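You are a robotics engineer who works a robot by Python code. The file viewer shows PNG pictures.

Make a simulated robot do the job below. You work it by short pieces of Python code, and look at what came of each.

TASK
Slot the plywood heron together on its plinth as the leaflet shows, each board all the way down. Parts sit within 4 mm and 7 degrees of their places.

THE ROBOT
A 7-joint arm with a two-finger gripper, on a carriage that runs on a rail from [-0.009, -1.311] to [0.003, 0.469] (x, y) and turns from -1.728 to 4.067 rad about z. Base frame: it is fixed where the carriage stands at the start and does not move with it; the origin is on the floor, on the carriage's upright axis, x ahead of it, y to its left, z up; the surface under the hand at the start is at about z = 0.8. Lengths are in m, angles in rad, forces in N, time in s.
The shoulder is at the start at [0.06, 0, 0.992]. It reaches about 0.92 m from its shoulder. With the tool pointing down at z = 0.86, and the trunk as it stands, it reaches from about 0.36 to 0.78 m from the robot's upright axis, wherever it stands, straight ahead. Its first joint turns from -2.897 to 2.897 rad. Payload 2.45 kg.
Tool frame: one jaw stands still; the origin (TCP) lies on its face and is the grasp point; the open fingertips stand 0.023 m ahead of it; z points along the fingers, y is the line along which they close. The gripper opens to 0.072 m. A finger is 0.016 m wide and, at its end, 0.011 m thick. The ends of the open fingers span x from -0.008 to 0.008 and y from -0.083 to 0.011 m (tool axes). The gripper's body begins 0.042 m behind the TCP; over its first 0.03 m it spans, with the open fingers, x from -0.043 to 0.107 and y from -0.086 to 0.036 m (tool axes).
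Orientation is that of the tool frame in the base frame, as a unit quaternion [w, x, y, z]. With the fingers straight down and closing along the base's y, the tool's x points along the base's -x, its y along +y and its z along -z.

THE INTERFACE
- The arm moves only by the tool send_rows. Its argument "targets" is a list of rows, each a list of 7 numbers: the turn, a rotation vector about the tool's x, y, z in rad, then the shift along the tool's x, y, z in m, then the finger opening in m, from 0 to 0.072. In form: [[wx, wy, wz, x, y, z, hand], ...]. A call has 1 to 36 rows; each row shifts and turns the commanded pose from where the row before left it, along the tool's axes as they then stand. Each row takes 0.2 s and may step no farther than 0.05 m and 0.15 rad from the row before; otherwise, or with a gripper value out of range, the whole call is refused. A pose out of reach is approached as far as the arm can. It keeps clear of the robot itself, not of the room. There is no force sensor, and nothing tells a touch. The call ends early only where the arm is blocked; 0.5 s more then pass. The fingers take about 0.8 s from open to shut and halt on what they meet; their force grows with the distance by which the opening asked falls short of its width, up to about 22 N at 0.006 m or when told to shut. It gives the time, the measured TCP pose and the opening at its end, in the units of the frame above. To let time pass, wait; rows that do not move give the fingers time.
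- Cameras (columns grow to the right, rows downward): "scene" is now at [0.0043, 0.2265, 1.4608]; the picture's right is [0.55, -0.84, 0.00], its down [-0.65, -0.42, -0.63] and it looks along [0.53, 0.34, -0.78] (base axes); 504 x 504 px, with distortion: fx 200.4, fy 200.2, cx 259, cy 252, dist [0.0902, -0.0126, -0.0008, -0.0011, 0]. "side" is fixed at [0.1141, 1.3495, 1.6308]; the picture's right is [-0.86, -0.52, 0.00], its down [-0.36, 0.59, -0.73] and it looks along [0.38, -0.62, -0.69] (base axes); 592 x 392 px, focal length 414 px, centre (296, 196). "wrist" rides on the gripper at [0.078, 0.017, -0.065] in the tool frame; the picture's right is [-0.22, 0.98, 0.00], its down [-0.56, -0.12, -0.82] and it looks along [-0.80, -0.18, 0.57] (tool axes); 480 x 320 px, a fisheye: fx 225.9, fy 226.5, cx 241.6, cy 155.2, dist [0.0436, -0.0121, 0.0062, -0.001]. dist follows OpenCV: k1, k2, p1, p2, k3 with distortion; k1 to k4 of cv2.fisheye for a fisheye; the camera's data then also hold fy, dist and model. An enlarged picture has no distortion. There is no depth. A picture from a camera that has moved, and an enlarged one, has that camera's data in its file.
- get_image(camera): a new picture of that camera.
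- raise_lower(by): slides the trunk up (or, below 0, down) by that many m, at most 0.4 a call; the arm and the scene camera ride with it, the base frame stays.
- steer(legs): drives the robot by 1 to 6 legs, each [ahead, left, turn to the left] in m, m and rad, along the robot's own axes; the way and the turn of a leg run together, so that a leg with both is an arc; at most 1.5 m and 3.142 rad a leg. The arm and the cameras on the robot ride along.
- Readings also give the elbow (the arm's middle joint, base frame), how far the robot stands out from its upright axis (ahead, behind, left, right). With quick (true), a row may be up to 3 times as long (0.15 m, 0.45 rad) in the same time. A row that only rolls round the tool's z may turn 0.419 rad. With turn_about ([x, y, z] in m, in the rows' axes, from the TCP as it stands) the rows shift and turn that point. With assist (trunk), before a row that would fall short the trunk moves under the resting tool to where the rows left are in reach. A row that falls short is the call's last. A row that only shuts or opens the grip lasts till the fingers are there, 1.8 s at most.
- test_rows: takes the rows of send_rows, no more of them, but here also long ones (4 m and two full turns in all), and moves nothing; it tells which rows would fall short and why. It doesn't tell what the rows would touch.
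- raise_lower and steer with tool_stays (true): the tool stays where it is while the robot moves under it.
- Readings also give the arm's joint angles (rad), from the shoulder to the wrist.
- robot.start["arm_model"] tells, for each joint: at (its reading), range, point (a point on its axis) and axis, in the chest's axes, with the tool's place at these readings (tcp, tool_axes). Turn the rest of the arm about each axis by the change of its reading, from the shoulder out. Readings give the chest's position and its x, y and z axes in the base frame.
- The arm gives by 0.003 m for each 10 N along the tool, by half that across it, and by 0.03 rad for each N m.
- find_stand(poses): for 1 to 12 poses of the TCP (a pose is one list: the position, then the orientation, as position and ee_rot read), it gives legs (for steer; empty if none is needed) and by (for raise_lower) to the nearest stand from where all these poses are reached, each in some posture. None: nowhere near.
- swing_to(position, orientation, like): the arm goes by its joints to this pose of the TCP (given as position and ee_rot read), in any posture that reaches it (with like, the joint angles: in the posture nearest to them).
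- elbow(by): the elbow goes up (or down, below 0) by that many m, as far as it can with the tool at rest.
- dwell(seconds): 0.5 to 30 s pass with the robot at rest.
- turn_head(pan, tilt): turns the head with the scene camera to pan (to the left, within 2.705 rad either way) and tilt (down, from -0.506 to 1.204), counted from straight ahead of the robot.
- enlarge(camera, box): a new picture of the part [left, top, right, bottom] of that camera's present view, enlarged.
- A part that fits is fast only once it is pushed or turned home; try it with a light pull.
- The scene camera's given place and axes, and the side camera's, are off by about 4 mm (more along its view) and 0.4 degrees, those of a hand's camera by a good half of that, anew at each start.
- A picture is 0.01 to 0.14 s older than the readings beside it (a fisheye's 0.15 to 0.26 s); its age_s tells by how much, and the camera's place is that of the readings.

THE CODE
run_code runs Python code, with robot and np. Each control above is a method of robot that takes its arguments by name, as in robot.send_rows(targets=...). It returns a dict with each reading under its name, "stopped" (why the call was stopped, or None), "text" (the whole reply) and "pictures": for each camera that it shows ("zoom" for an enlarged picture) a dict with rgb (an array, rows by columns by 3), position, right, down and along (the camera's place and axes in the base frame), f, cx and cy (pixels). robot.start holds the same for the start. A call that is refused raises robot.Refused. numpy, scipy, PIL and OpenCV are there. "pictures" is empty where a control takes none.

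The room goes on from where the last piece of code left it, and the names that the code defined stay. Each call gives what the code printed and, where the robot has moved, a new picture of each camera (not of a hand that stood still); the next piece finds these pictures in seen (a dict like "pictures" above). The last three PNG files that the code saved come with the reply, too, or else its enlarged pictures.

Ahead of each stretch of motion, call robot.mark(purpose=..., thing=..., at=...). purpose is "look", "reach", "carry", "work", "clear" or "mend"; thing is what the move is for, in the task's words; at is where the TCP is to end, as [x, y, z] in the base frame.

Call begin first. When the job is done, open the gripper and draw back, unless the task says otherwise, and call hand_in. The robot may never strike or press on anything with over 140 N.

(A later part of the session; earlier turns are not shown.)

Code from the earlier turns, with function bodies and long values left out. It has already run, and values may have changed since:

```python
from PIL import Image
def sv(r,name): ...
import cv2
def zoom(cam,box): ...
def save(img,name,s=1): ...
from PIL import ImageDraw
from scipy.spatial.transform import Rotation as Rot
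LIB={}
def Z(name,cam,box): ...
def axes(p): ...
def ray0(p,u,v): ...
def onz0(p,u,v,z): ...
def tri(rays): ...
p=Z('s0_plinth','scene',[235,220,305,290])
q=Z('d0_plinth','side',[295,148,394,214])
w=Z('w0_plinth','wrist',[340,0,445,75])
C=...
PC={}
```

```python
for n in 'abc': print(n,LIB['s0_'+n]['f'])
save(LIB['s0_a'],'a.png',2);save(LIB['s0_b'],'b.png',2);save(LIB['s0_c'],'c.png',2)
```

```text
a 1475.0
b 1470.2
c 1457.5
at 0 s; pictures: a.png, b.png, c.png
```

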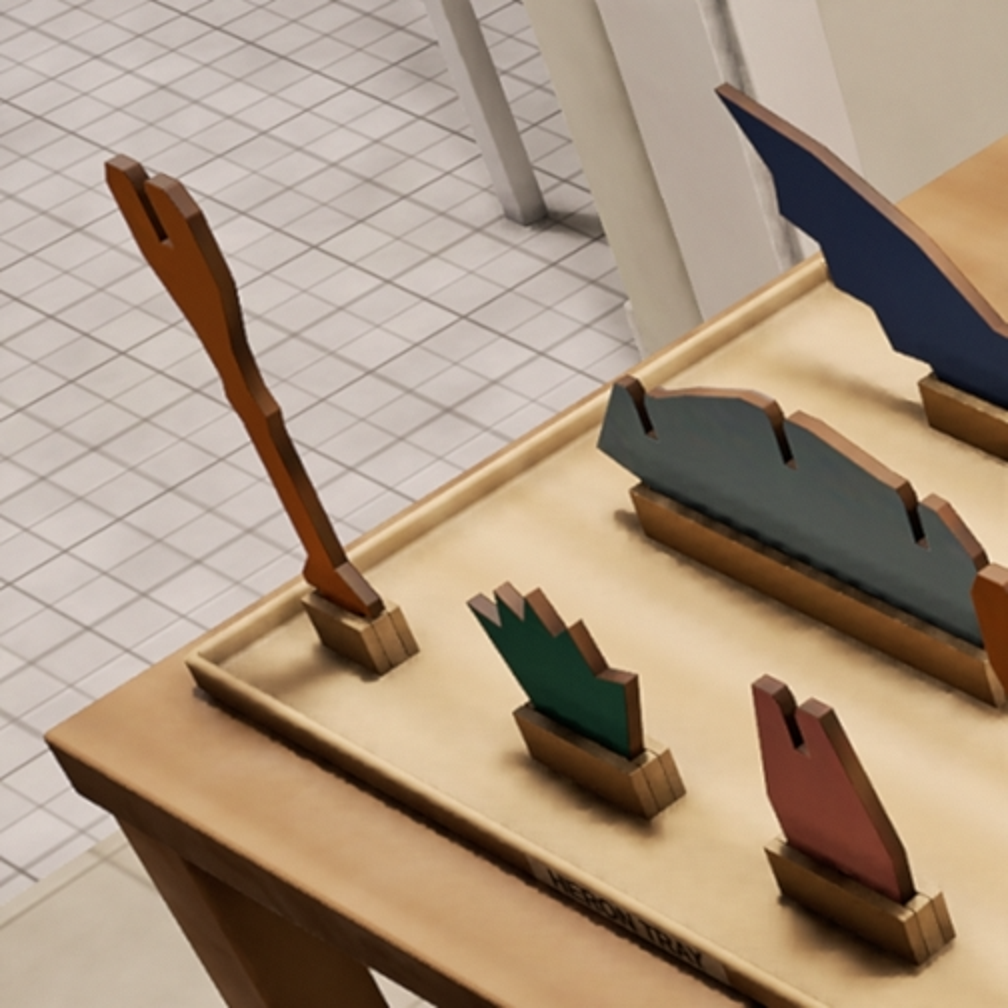

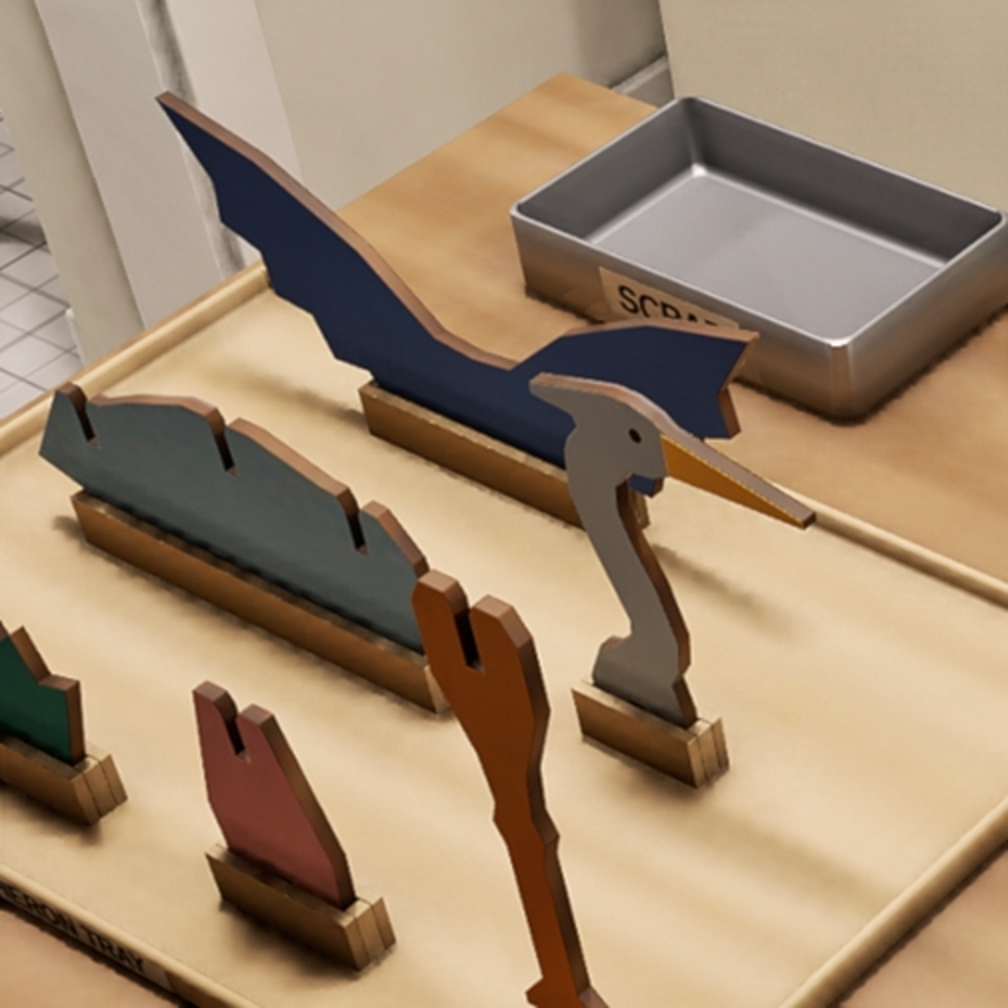

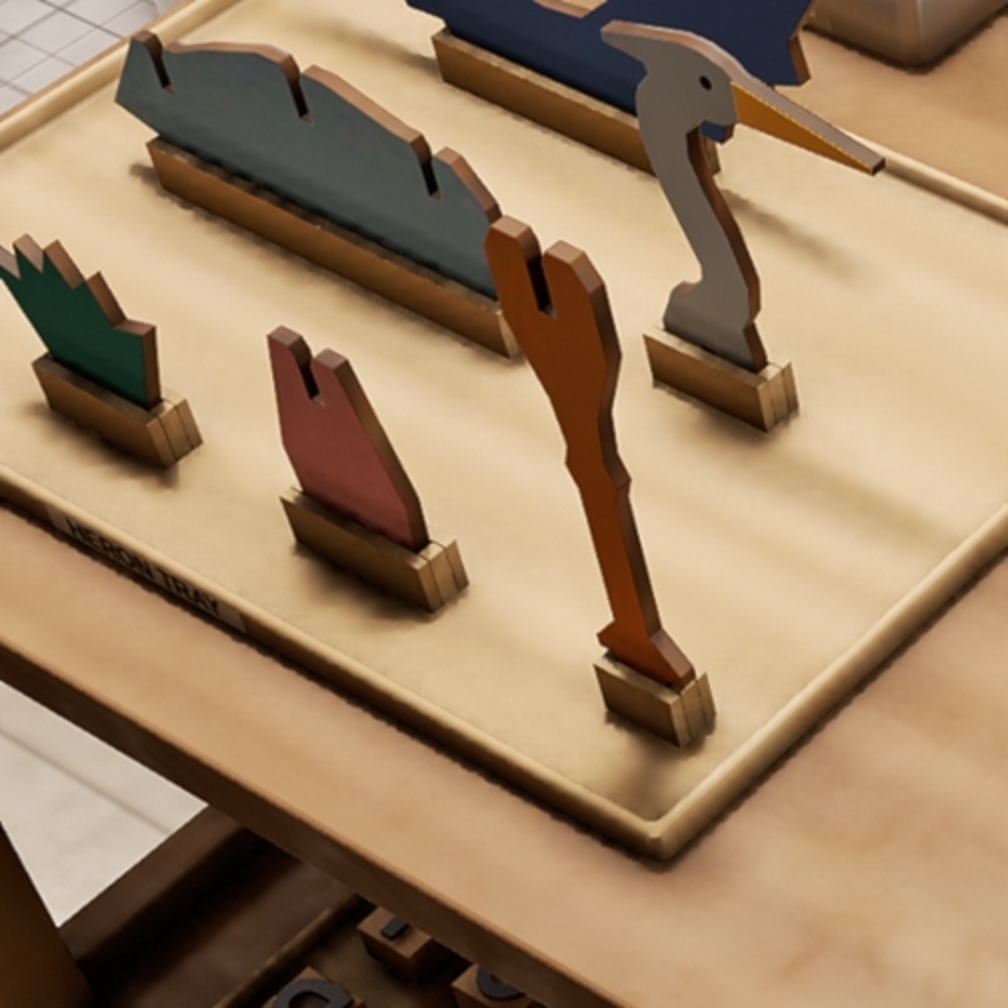

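```python
def T(*obs): return tri([ray0(LIB[n],u/2,v/2) for n,u,v in obs])
M={'legfar_slotbottom':[('s0_a',161,240),('d0_a',336,340)],
'legnear_slotbottom':[('s0_c',544,314),('d0_c',876,132)],
'eye':[('s0_c',706,82),('d0_c',450,150)],
'beak':[('s0_c',876,167),('d0_c',557,47)],
'wingtipfar':[('s0_a',716,90),('d0_b',186,581)],
'wingtipnear':[('s0_b',745,340),('d0_b',727,52)],
'bodytail':[('s0_a',598,447),('d0_a',120,352)],
'bodymidslot':[('s0_a',787,466),('d0_b',719,514)],
'tailnear':[('s0_a',626,684),('d0_a',738,68)],
'tailfar':[('s0_a',468,603),('d0_a',586,277)],
'breastslot':[('s0_c',313,400),('d0_c',678,556)],
}
for k,v in M.items(): print(k,*T(*v))
def Rdown(yaw):
    # yaw: direction of tool y in base; z down
    y=np.array([np.cos(yaw),np.sin(yaw),0]);z=np.array([0,0,-1.]);return np.array([np.cross(y,z),y,z]).T
def quat(R):
    x,y,z,w=Rot.from_matrix(R).as_quat();return [w,x,y,z]
def q2R(q): return Rot.from_quat([q[1],q[2],q[3],q[0]]).as_matrix()
```

```text
legfar_slotbottom [0.4146 1.1128 0.9627] [np.float64(1.68), np.float64(1.68)]
legnear_slotbottom [0.4125 0.751  0.96  ] [np.float64(0.9), np.float64(0.9)]
eye [0.5397 0.8098 0.9371] [np.float64(1.71), np.float64(1.71)]
beak [0.5403 0.7451 0.9312] [np.float64(1.9), np.float64(1.9)]
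wingtipfar [0.6271 1.1173 0.9125] [np.float64(2.57), np.float64(2.57)]
wingtipnear [0.625  0.8419 0.9125] [np.float64(1.67), np.float64(1.67)]
bodytail [0.5214 1.0994 0.8317] [np.float64(1.9), np.float64(1.9)]
bodymidslot [0.5197 0.9884 0.8673] [np.float64(1.57), np.float64(1.57)]
tailnear [0.4149 0.9541 0.8612] [np.float64(1.3), np.float64(1.3)]
tailfar [0.4147 1.0283 0.8611] [np.float64(1.92), np.float64(1.92)]
breastslot [0.4135 0.8718 0.8741] [np.float64(0.85), np.float64(0.85)]
at 0 s; pictures: none, as the robot has not moved
```

```python
def proj0(p,X):
    c=(np.atleast_2d(X)-p['position'])@axes(p); return np.c_[p['cx']+p['f']*c[:,0]/c[:,2],p['cy']+p['f']*c[:,1]/c[:,2]]
def rect(p,O,e1,e2,r1,r2,s=4000,proj=proj0,grid=0.01):
    a=r1[0]+(np.arange(int((r1[1]-r1[0])*s))+.5)/s; b=r2[1]-(np.arange(int((r2[1]-r2[0])*s))+.5)/s
    A,B=np.meshgrid(a,b); X=np.array(O)+A.reshape(-1,1)*np.array(e1)+B.reshape(-1,1)*np.array(e2)
    uv=(proj(p,X)-.5).astype(np.float32).reshape(A.shape+(2,))
    im=Image.fromarray(cv2.remap(p['rgb'],uv[...,0],uv[...,1],cv2.INTER_CUBIC)); d=ImageDraw.Draw(im,'RGBA')
    if grid:
        for g in np.arange(np.ceil(r1[0]/grid),r1[1]/grid):
            x=(g*grid-r1[0])*s; d.line([x,0,x,im.height],fill=(0,255,255,60)); d.text((x+2,0),'%d'%round(g*grid*1000),fill=(255,255,255,255))
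        for g in np.arange(np.ceil(r2[0]/grid),r2[1]/grid):
            y=(r2[1]-g*grid)*s; d.line([0,y,im.width,y],fill=(0,255,255,60)); d.text((0,y),'%d'%round(g*grid*1000),fill=(255,255,255,255))
    return np.array(im)
save(rect(LIB['s0_b'],[0.626,0.98,0.8],[0,-1,0],[0,0,1],(-.15,.15),(0,.13)),'a.png')
def tilt(R,a): return R@Rot.from_rotvec([0,a,0]).as_matrix()
base=[[0.414,1.113,1.02]+quat(Rdown(np.pi)),[0.52,0.99,0.92]+quat(Rdown(np.pi)),[0.467,0.486,1.15]+quat(Rdown(1.91)),[0.467,0.486,0.97]+quat(Rdown(1.91))]
for name,wp in dict(none=[],straight=[[0.626,0.98,0.86]+quat(Rdown(np.pi))],t10=[[0.632,0.98,0.86]+quat(tilt(Rdown(0),0.175))],t20=[[0.632,0.98,0.86]+quat(tilt(Rdown(0),0.35))]).items():
    print(name,robot.find_stand(poses=[[float(x) for x in b] for b in base+wp])['text'])
print(tilt(Rdown(0),0.35))
```

```text
none legs: None
by: None
straight legs: None
by: None
t10 legs: None
by: None
t20 legs: None
by: None
[[ 0.      1.      0.    ]
 [ 0.9394  0.      0.3429]
 [ 0.3429  0.     -0.9394]]
at 0 s; pictures: scene, wrist, side, a.png
```

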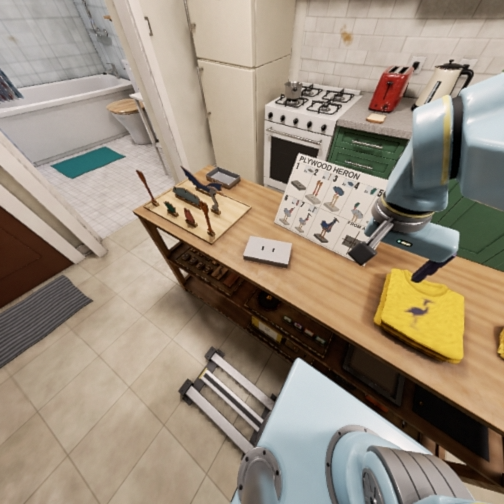

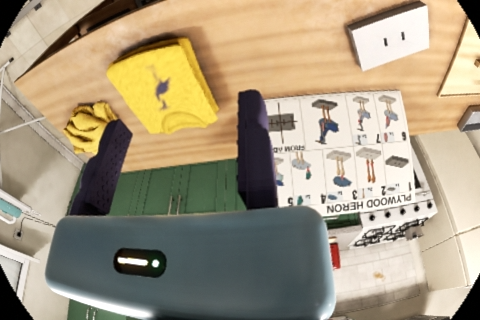

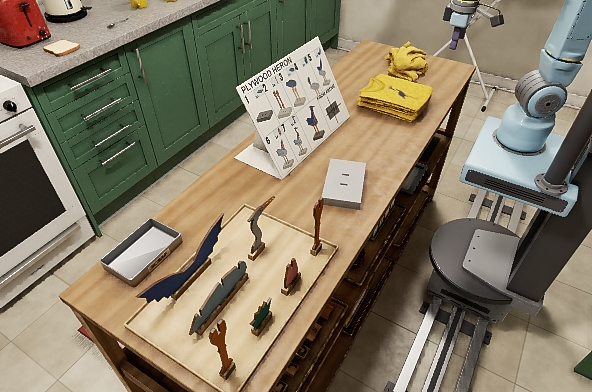

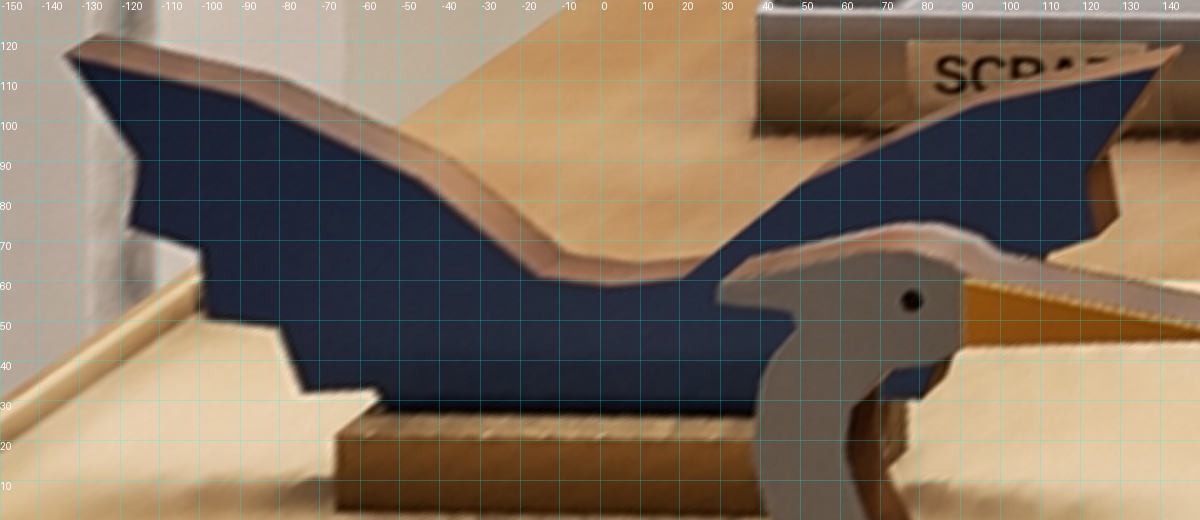

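```python
def fs(P): return robot.find_stand(poses=[[float(x) for x in b] for b in P])['text'].replace('\n',' ')
for b in base: print(b[:3],fs([b]))
for a in (0,.175,.35,.5):
    print('wing',a,fs([[0.632,0.98,0.86]+quat(tilt(Rdown(0),a))]),'| leg',fs([[0.414,1.113,1.0]+quat(tilt(Rdown(np.pi),-a))]))
AM=robot.start['arm_model']
q0=np.array(AM['at']);PT=np.array(AM['point']);AX=np.array(AM['axis']);AX/=np.linalg.norm(AX,axis=1)[:,None];RG=np.array(AM['range'])
def fk(qj,chest=np.zeros(3),h=0,full=False):
    R=Rot.from_rotvec([0,0,h]).as_matrix();t=np.array(chest,float);pts=[]
    for i in range(7):
        pts.append(R@PT[i]+t)
        Ri=Rot.from_rotvec(AX[i]*(qj[i]-q0[i])).as_matrix(); t=t+R@(PT[i]-Ri@PT[i]); R=R@Ri
    out=(R@np.array(AM['tcp'])+t, R@np.array(AM['tool_axes']).T)
    return out+(np.array(pts),) if full else out
print(fk(np.zeros(7),full=True))
best=max((np.linalg.norm(fk([0,0,0,e,0,0,0],full=True)[2][5]-PT[1]),e) for e in np.linspace(0.035,1,50));print(best)
for e in (0.035,.2,.4,.6,.8): print(e,np.linalg.norm(fk([0,0,0,e,0,0,0],full=True)[2][5]-PT[1]))
```

```text
[0.414, 1.113, 1.02] legs: None by: None
[0.52, 0.99, 0.92] legs: [[0.0033, 0.4667, 0.0]] by: 0.1
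[0.467, 0.486, 1.15] legs: [[0.001, 0.1432, 0.0]] by: 0.1
[0.467, 0.486, 0.97] legs: [[0.0005, 0.0682, 0.0]] by: 0.1
wing 0 legs: None by: None | leg legs: None by: None
wing 0.175 legs: None by: None | leg legs: [[0.0033, 0.4667, 0.0], [0.0, 0.0, 0.524]] by: 0.1
wing 0.35 legs: None by: None | leg legs: [[0.0033, 0.4667, 0.0]] by: 0.1
wing 0.5 legs: None by: None | leg legs: [[0.0033, 0.4667, 0.0]] by: 0.1
(array([ 0.0602, -0.    ,  0.9115]), array([[ 1.    ,  0.0001,  0.0001],
       [-0.0001,  1.    , -0.    ],
       [-0.0001,  0.    ,  1.    ]]), array([[ 0.06  ,  0.    , -0.1684],
       [ 0.06  ,  0.    ,  0.    ],
       [ 0.06  ,  0.    ,  0.1217],
       [ 0.0984,  0.    ,  0.4059],
       [ 0.0601,  0.    ,  0.5096],
       [ 0.0601, -0.    ,  0.7299],
       [ 0.0601, -0.    ,  0.7999]]))
(np.float64(0.7339943926463022), np.float64(0.2122448979591837))
0.035 0.7311700087771859
0.2 0.7339822323702574
0.4 0.7307803809965329
0.6 0.720368379617757
0.8 0.7028543173123267
at 0 s; pictures: scene, wrist, side
```

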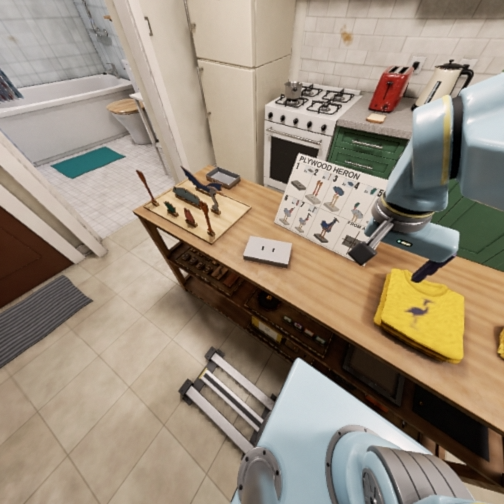

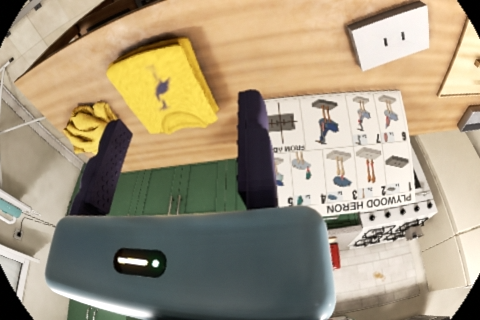

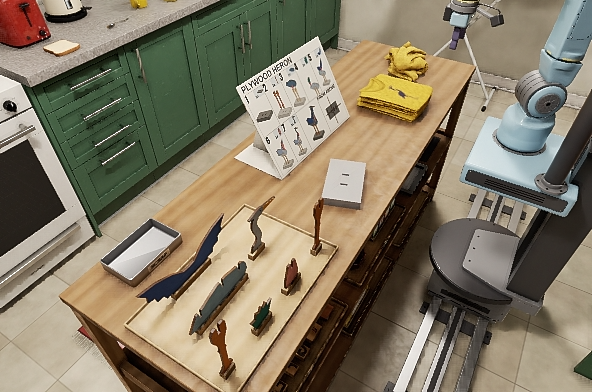

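```python
save(Z('s0_grip','scene',[345,190,470,300]),'a.png',2)
save(Z('d0_grip','side',[430,0,510,55]),'b.png',2)
save(Z('w0_grip','wrist',[60,70,300,230]),'c.png',2)
```

```text
at 0 s; pictures: a.png, b.png, c.png
```

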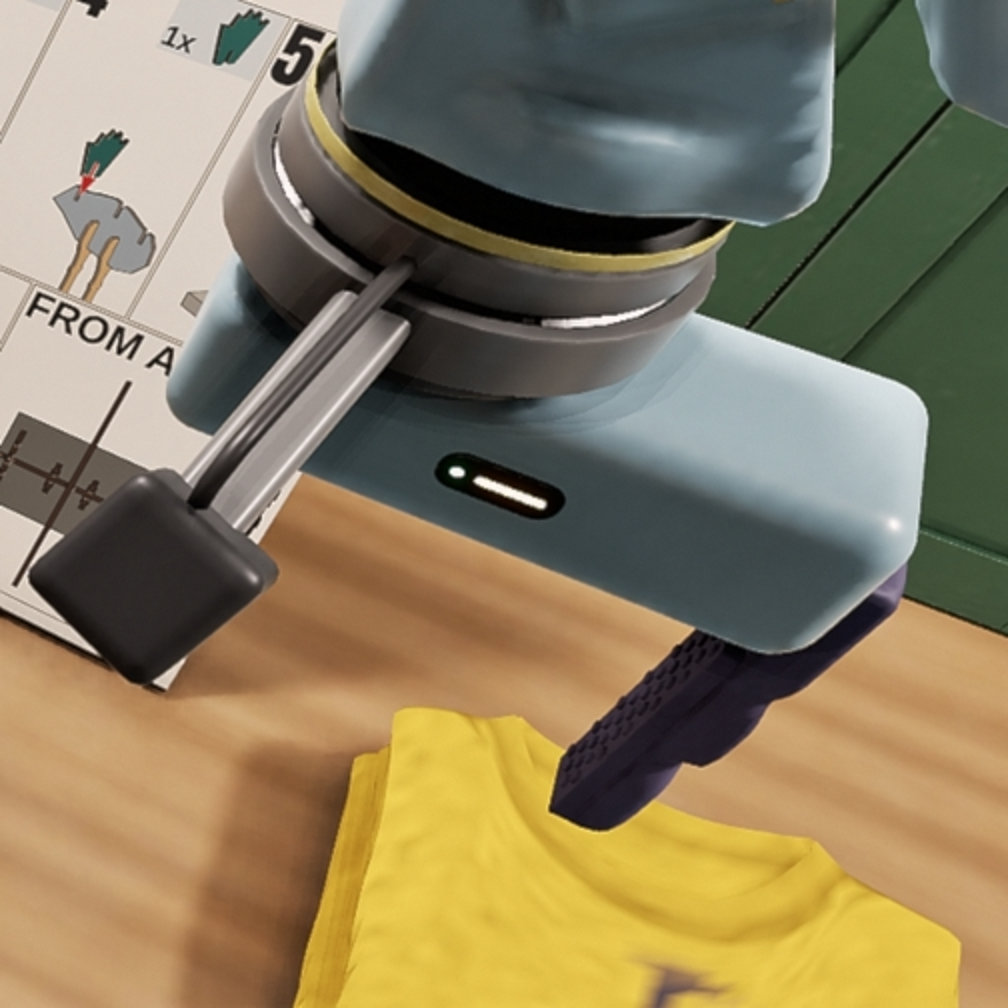

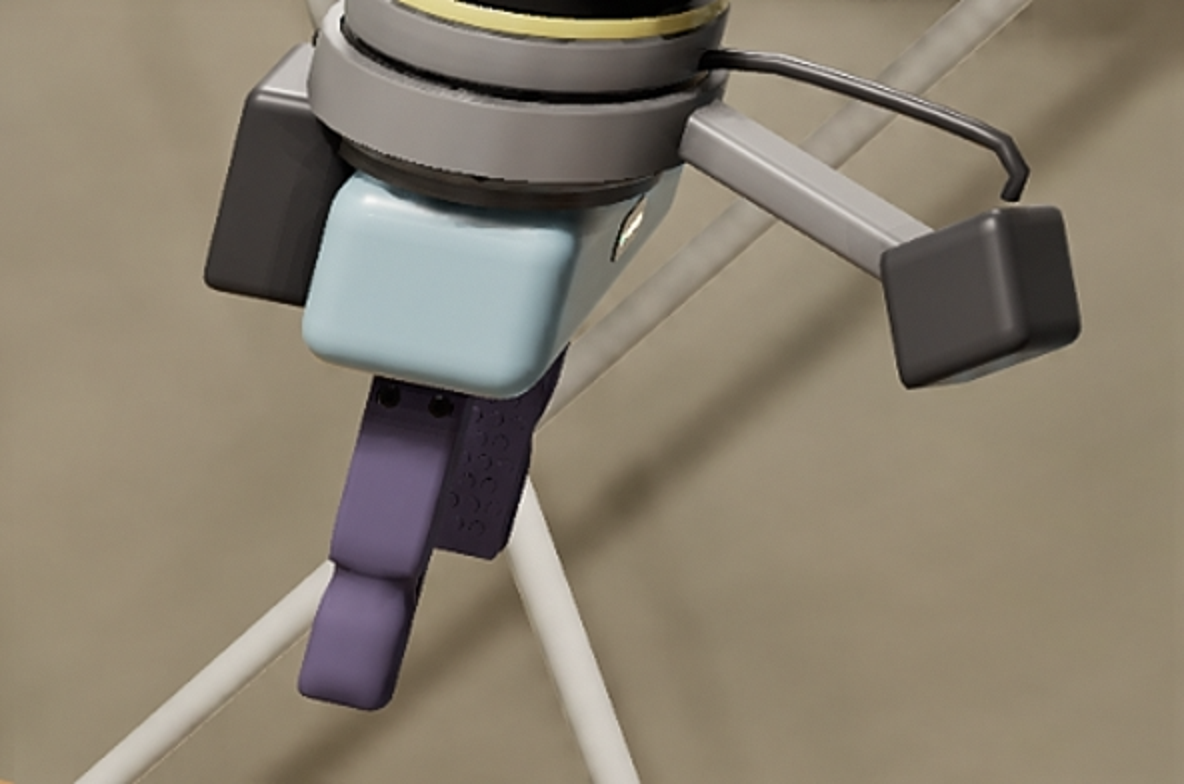

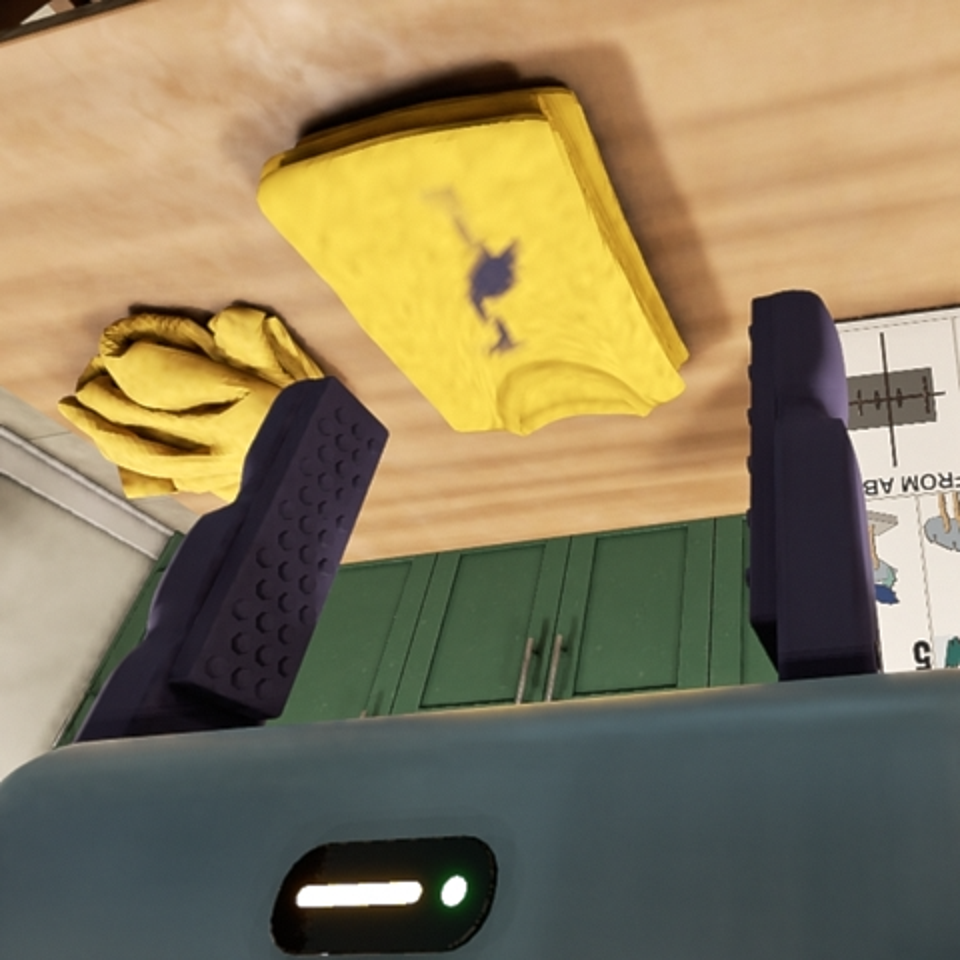

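```python
Z('w0_leaf','wrist',[260,85,420,215]);Z('s0_leaf','scene',[272,150,372,250]);Z('d0_leaf','side',[230,30,360,180])
Z('w0_stove','wrist',[330,170,460,290])
def show(r):
    print(r['stopped'],'t',r['time'],'pos',r['position'],'q',r['ee_rot'],'gap',r['finger_gap'],'\n joints',r['joint angles'],'chest',r['chest position'])
robot.mark(purpose='reach',thing='first leg',at=[0.413,0.751,0.98])
r=robot.steer(legs=[[0.0033,0.4667,0.0],[0,0,0.6]]);print(r['text'])
if not r['stopped']:
    r=robot.raise_lower(by=0.1)
    r=robot.turn_head(pan=-0.45,tilt=0.85);print(r['text'])
```

```text
time: 4.6
position: [0.1511, 0.8017, 1.1729]
ee_rot: [0.0, -0.298, 0.954, 0.001]
finger_gap: 0.0718
joint angles: [-0.503, -0.11, 0.129, 1.937, -0.447, 1.564, 0.166]
elbow: [0.0434, 0.497, 1.4016]
trunk travel left (down, up): [-0.475, 0.115]
robot x, y, heading: [0.0035, 0.4649, 0.601]
stands out: [0.363, 1.242, 0.262, 1.696]
chest position: [0.0029, 0.4666, 0.9917]
chest axes: [[0.8221, 0.5693, 0.0], [-0.5693, 0.8221, 0.0], [0.0, 0.0, 1.0]]
head pan, tilt: [0.578, 0.892]
time: 8.0
position: [0.1508, 0.8009, 1.2711]
ee_rot: [0.0, -0.298, 0.954, 0.001]
finger_gap: 0.0718
joint angles: [-0.501, -0.11, 0.129, 1.937, -0.447, 1.564, 0.166]
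elbow: [0.0466, 0.4983, 1.4999]
trunk travel left (down, up): [-0.575, 0.015]
robot x, y, heading: [0.0035, 0.4649, 0.601]
stands out: [0.363, 1.243, 0.251, 1.696]
chest position: [0.0027, 0.4674, 1.0913]
chest axes: [[0.822, 0.5695, 0.0], [-0.5695, 0.822, 0.0], [0.0, 0.0, 1.0]]
head pan, tilt: [-0.449, 0.848]
at 8 s; pictures: scene, wrist, side, 052_zoom.png, 053_zoom.png, 054_zoom.png
```

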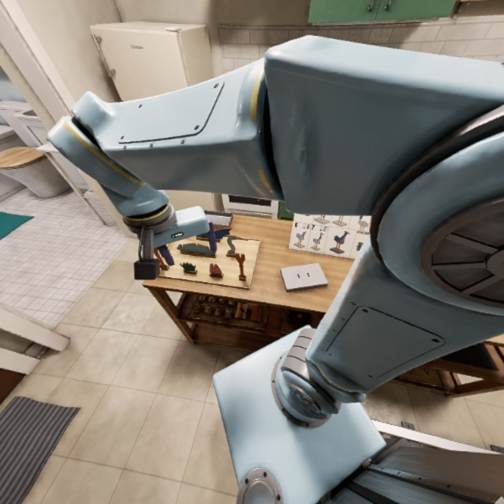

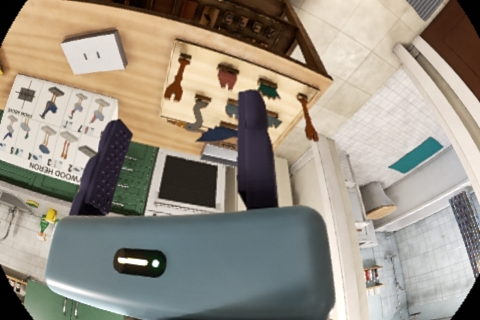

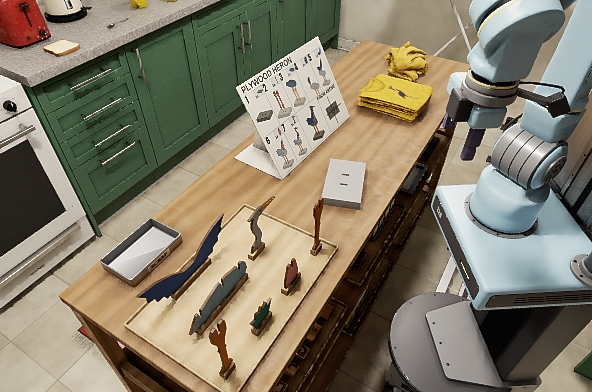

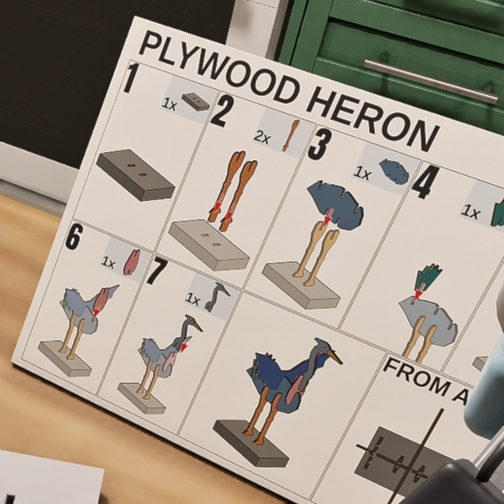

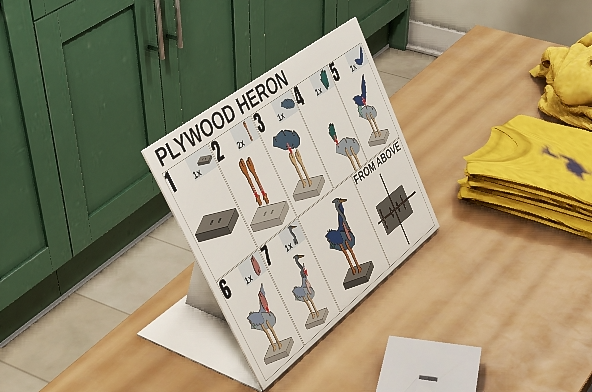

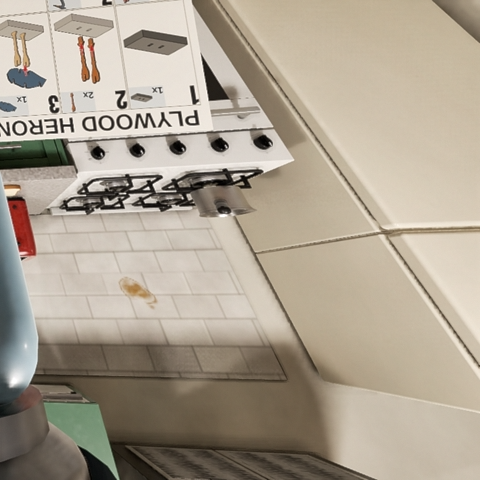

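```python
r1=r
for c in ('scene','wrist'): print({k:v for k,v in seen[c].items() if k!='rgb'})
save(Z('s1_plinth','scene',[268,240,340,312]),'a.png',2)
save(Z('s1_a','scene',[195,222,265,292]),'b.png',2)
save(Z('w1_plinth','wrist',[55,15,135,85]),'c.png',2)
```

```text
{'position': array([-0.0732,  0.5964,  1.5641]), 'right': array([ 0.1562, -0.9877,  0.    ]), 'down': array([-0.7411, -0.1172, -0.6611]), 'along': array([ 0.653 ,  0.1033, -0.7503]), 'f': 200.4, 'cx': 259.0, 'cy': 252.0, 'fy': 200.2, 'dist': array([ 0.0902, -0.0126, -0.0008, -0.0011,  0.    ]), 'model': 'radial', 'age_s': 0.096}
{'position': array([0.0767, 0.7717, 1.3371]), 'right': array([-0.3771,  0.9262,  0.0007]), 'down': array([0.5318, 0.2159, 0.8188]), 'along': array([ 0.7582,  0.3091, -0.574 ]), 'f': 225.9, 'cx': 241.6, 'cy': 155.2, 'fy': 226.5, 'dist': array([ 0.0436, -0.0121,  0.0062, -0.001 ]), 'model': 'fisheye', 'age_s': 0.171}
at 8 s; pictures: a.png, b.png, c.png
```

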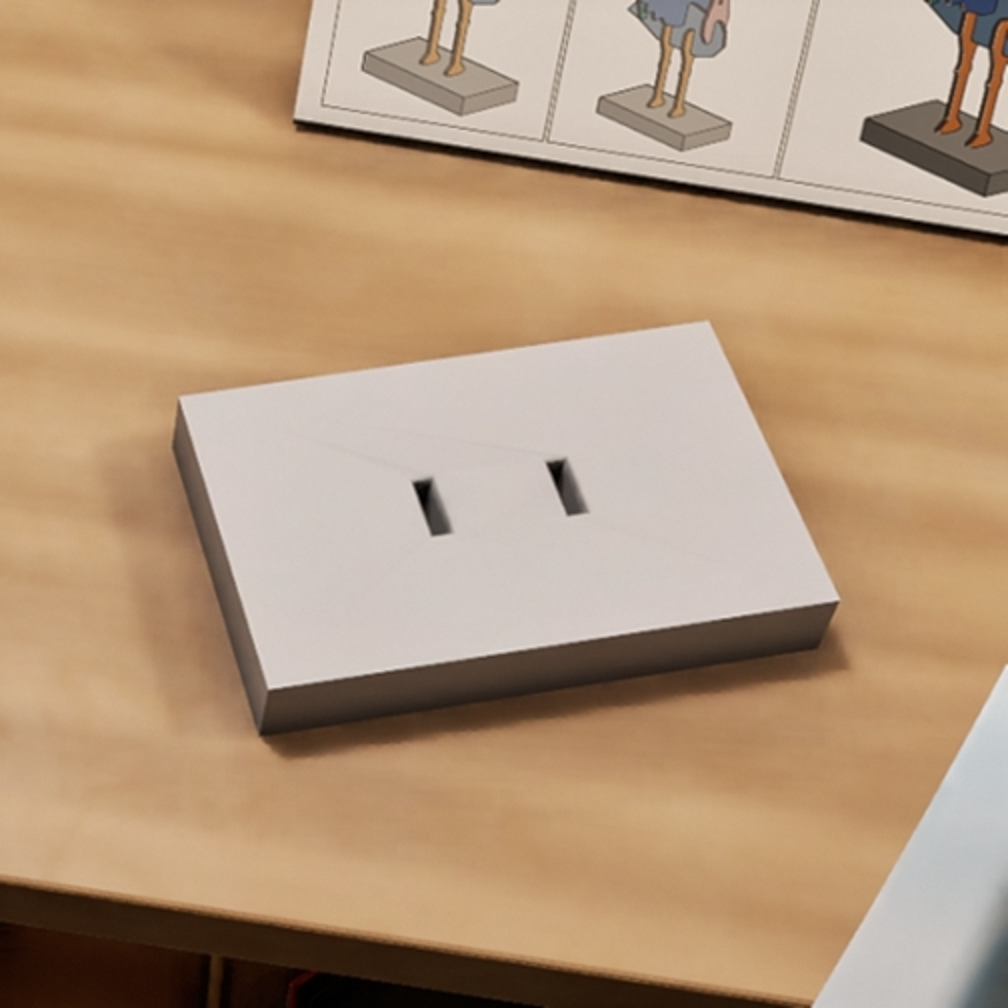

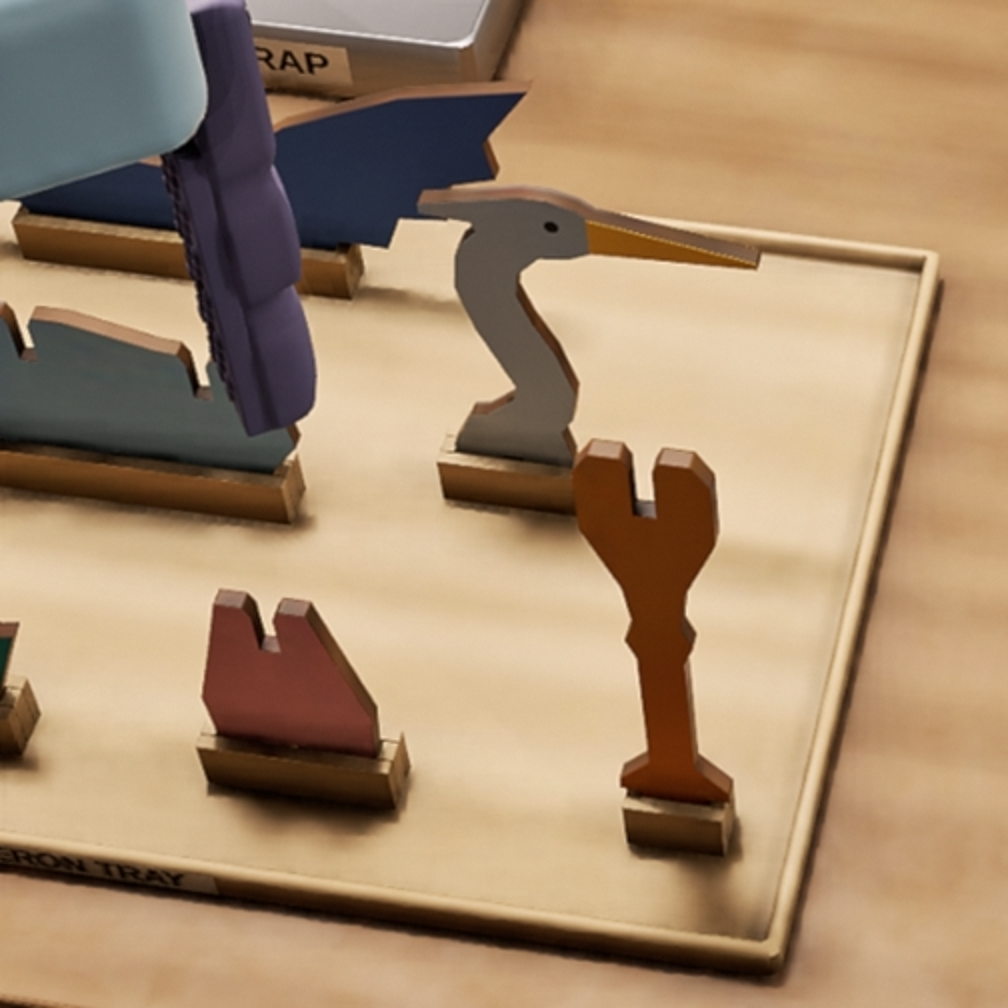

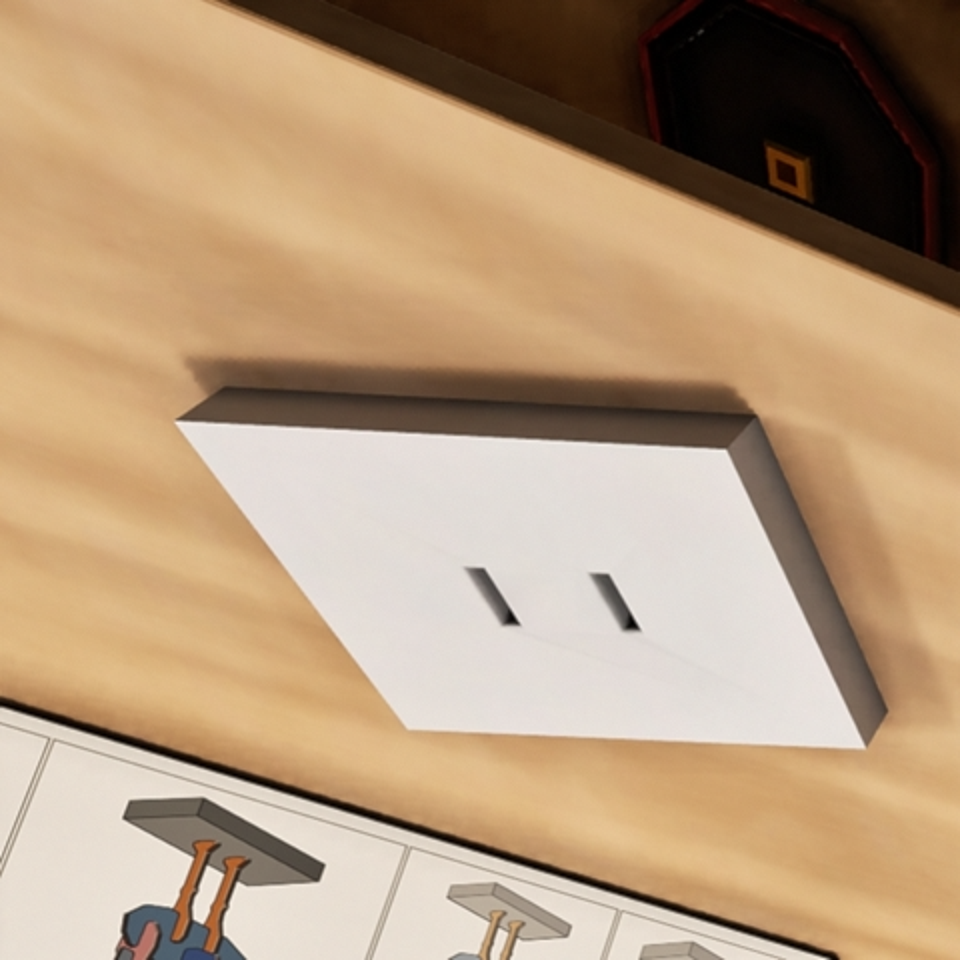

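```python
save(Z('w1_a','wrist',[155,40,245,150]),'a.png',2)
save(Z('w1_b','wrist',[245,60,335,150]),'b.png',2)
save(Z('s1_b','scene',[155,218,225,288]),'c.png',2)
Z('w1_leaf','wrist',[0,75,115,190]);Z('s1_leaf','scene',[288,195,372,279])
```

```text
at 8 s; pictures: a.png, b.png, c.png
```

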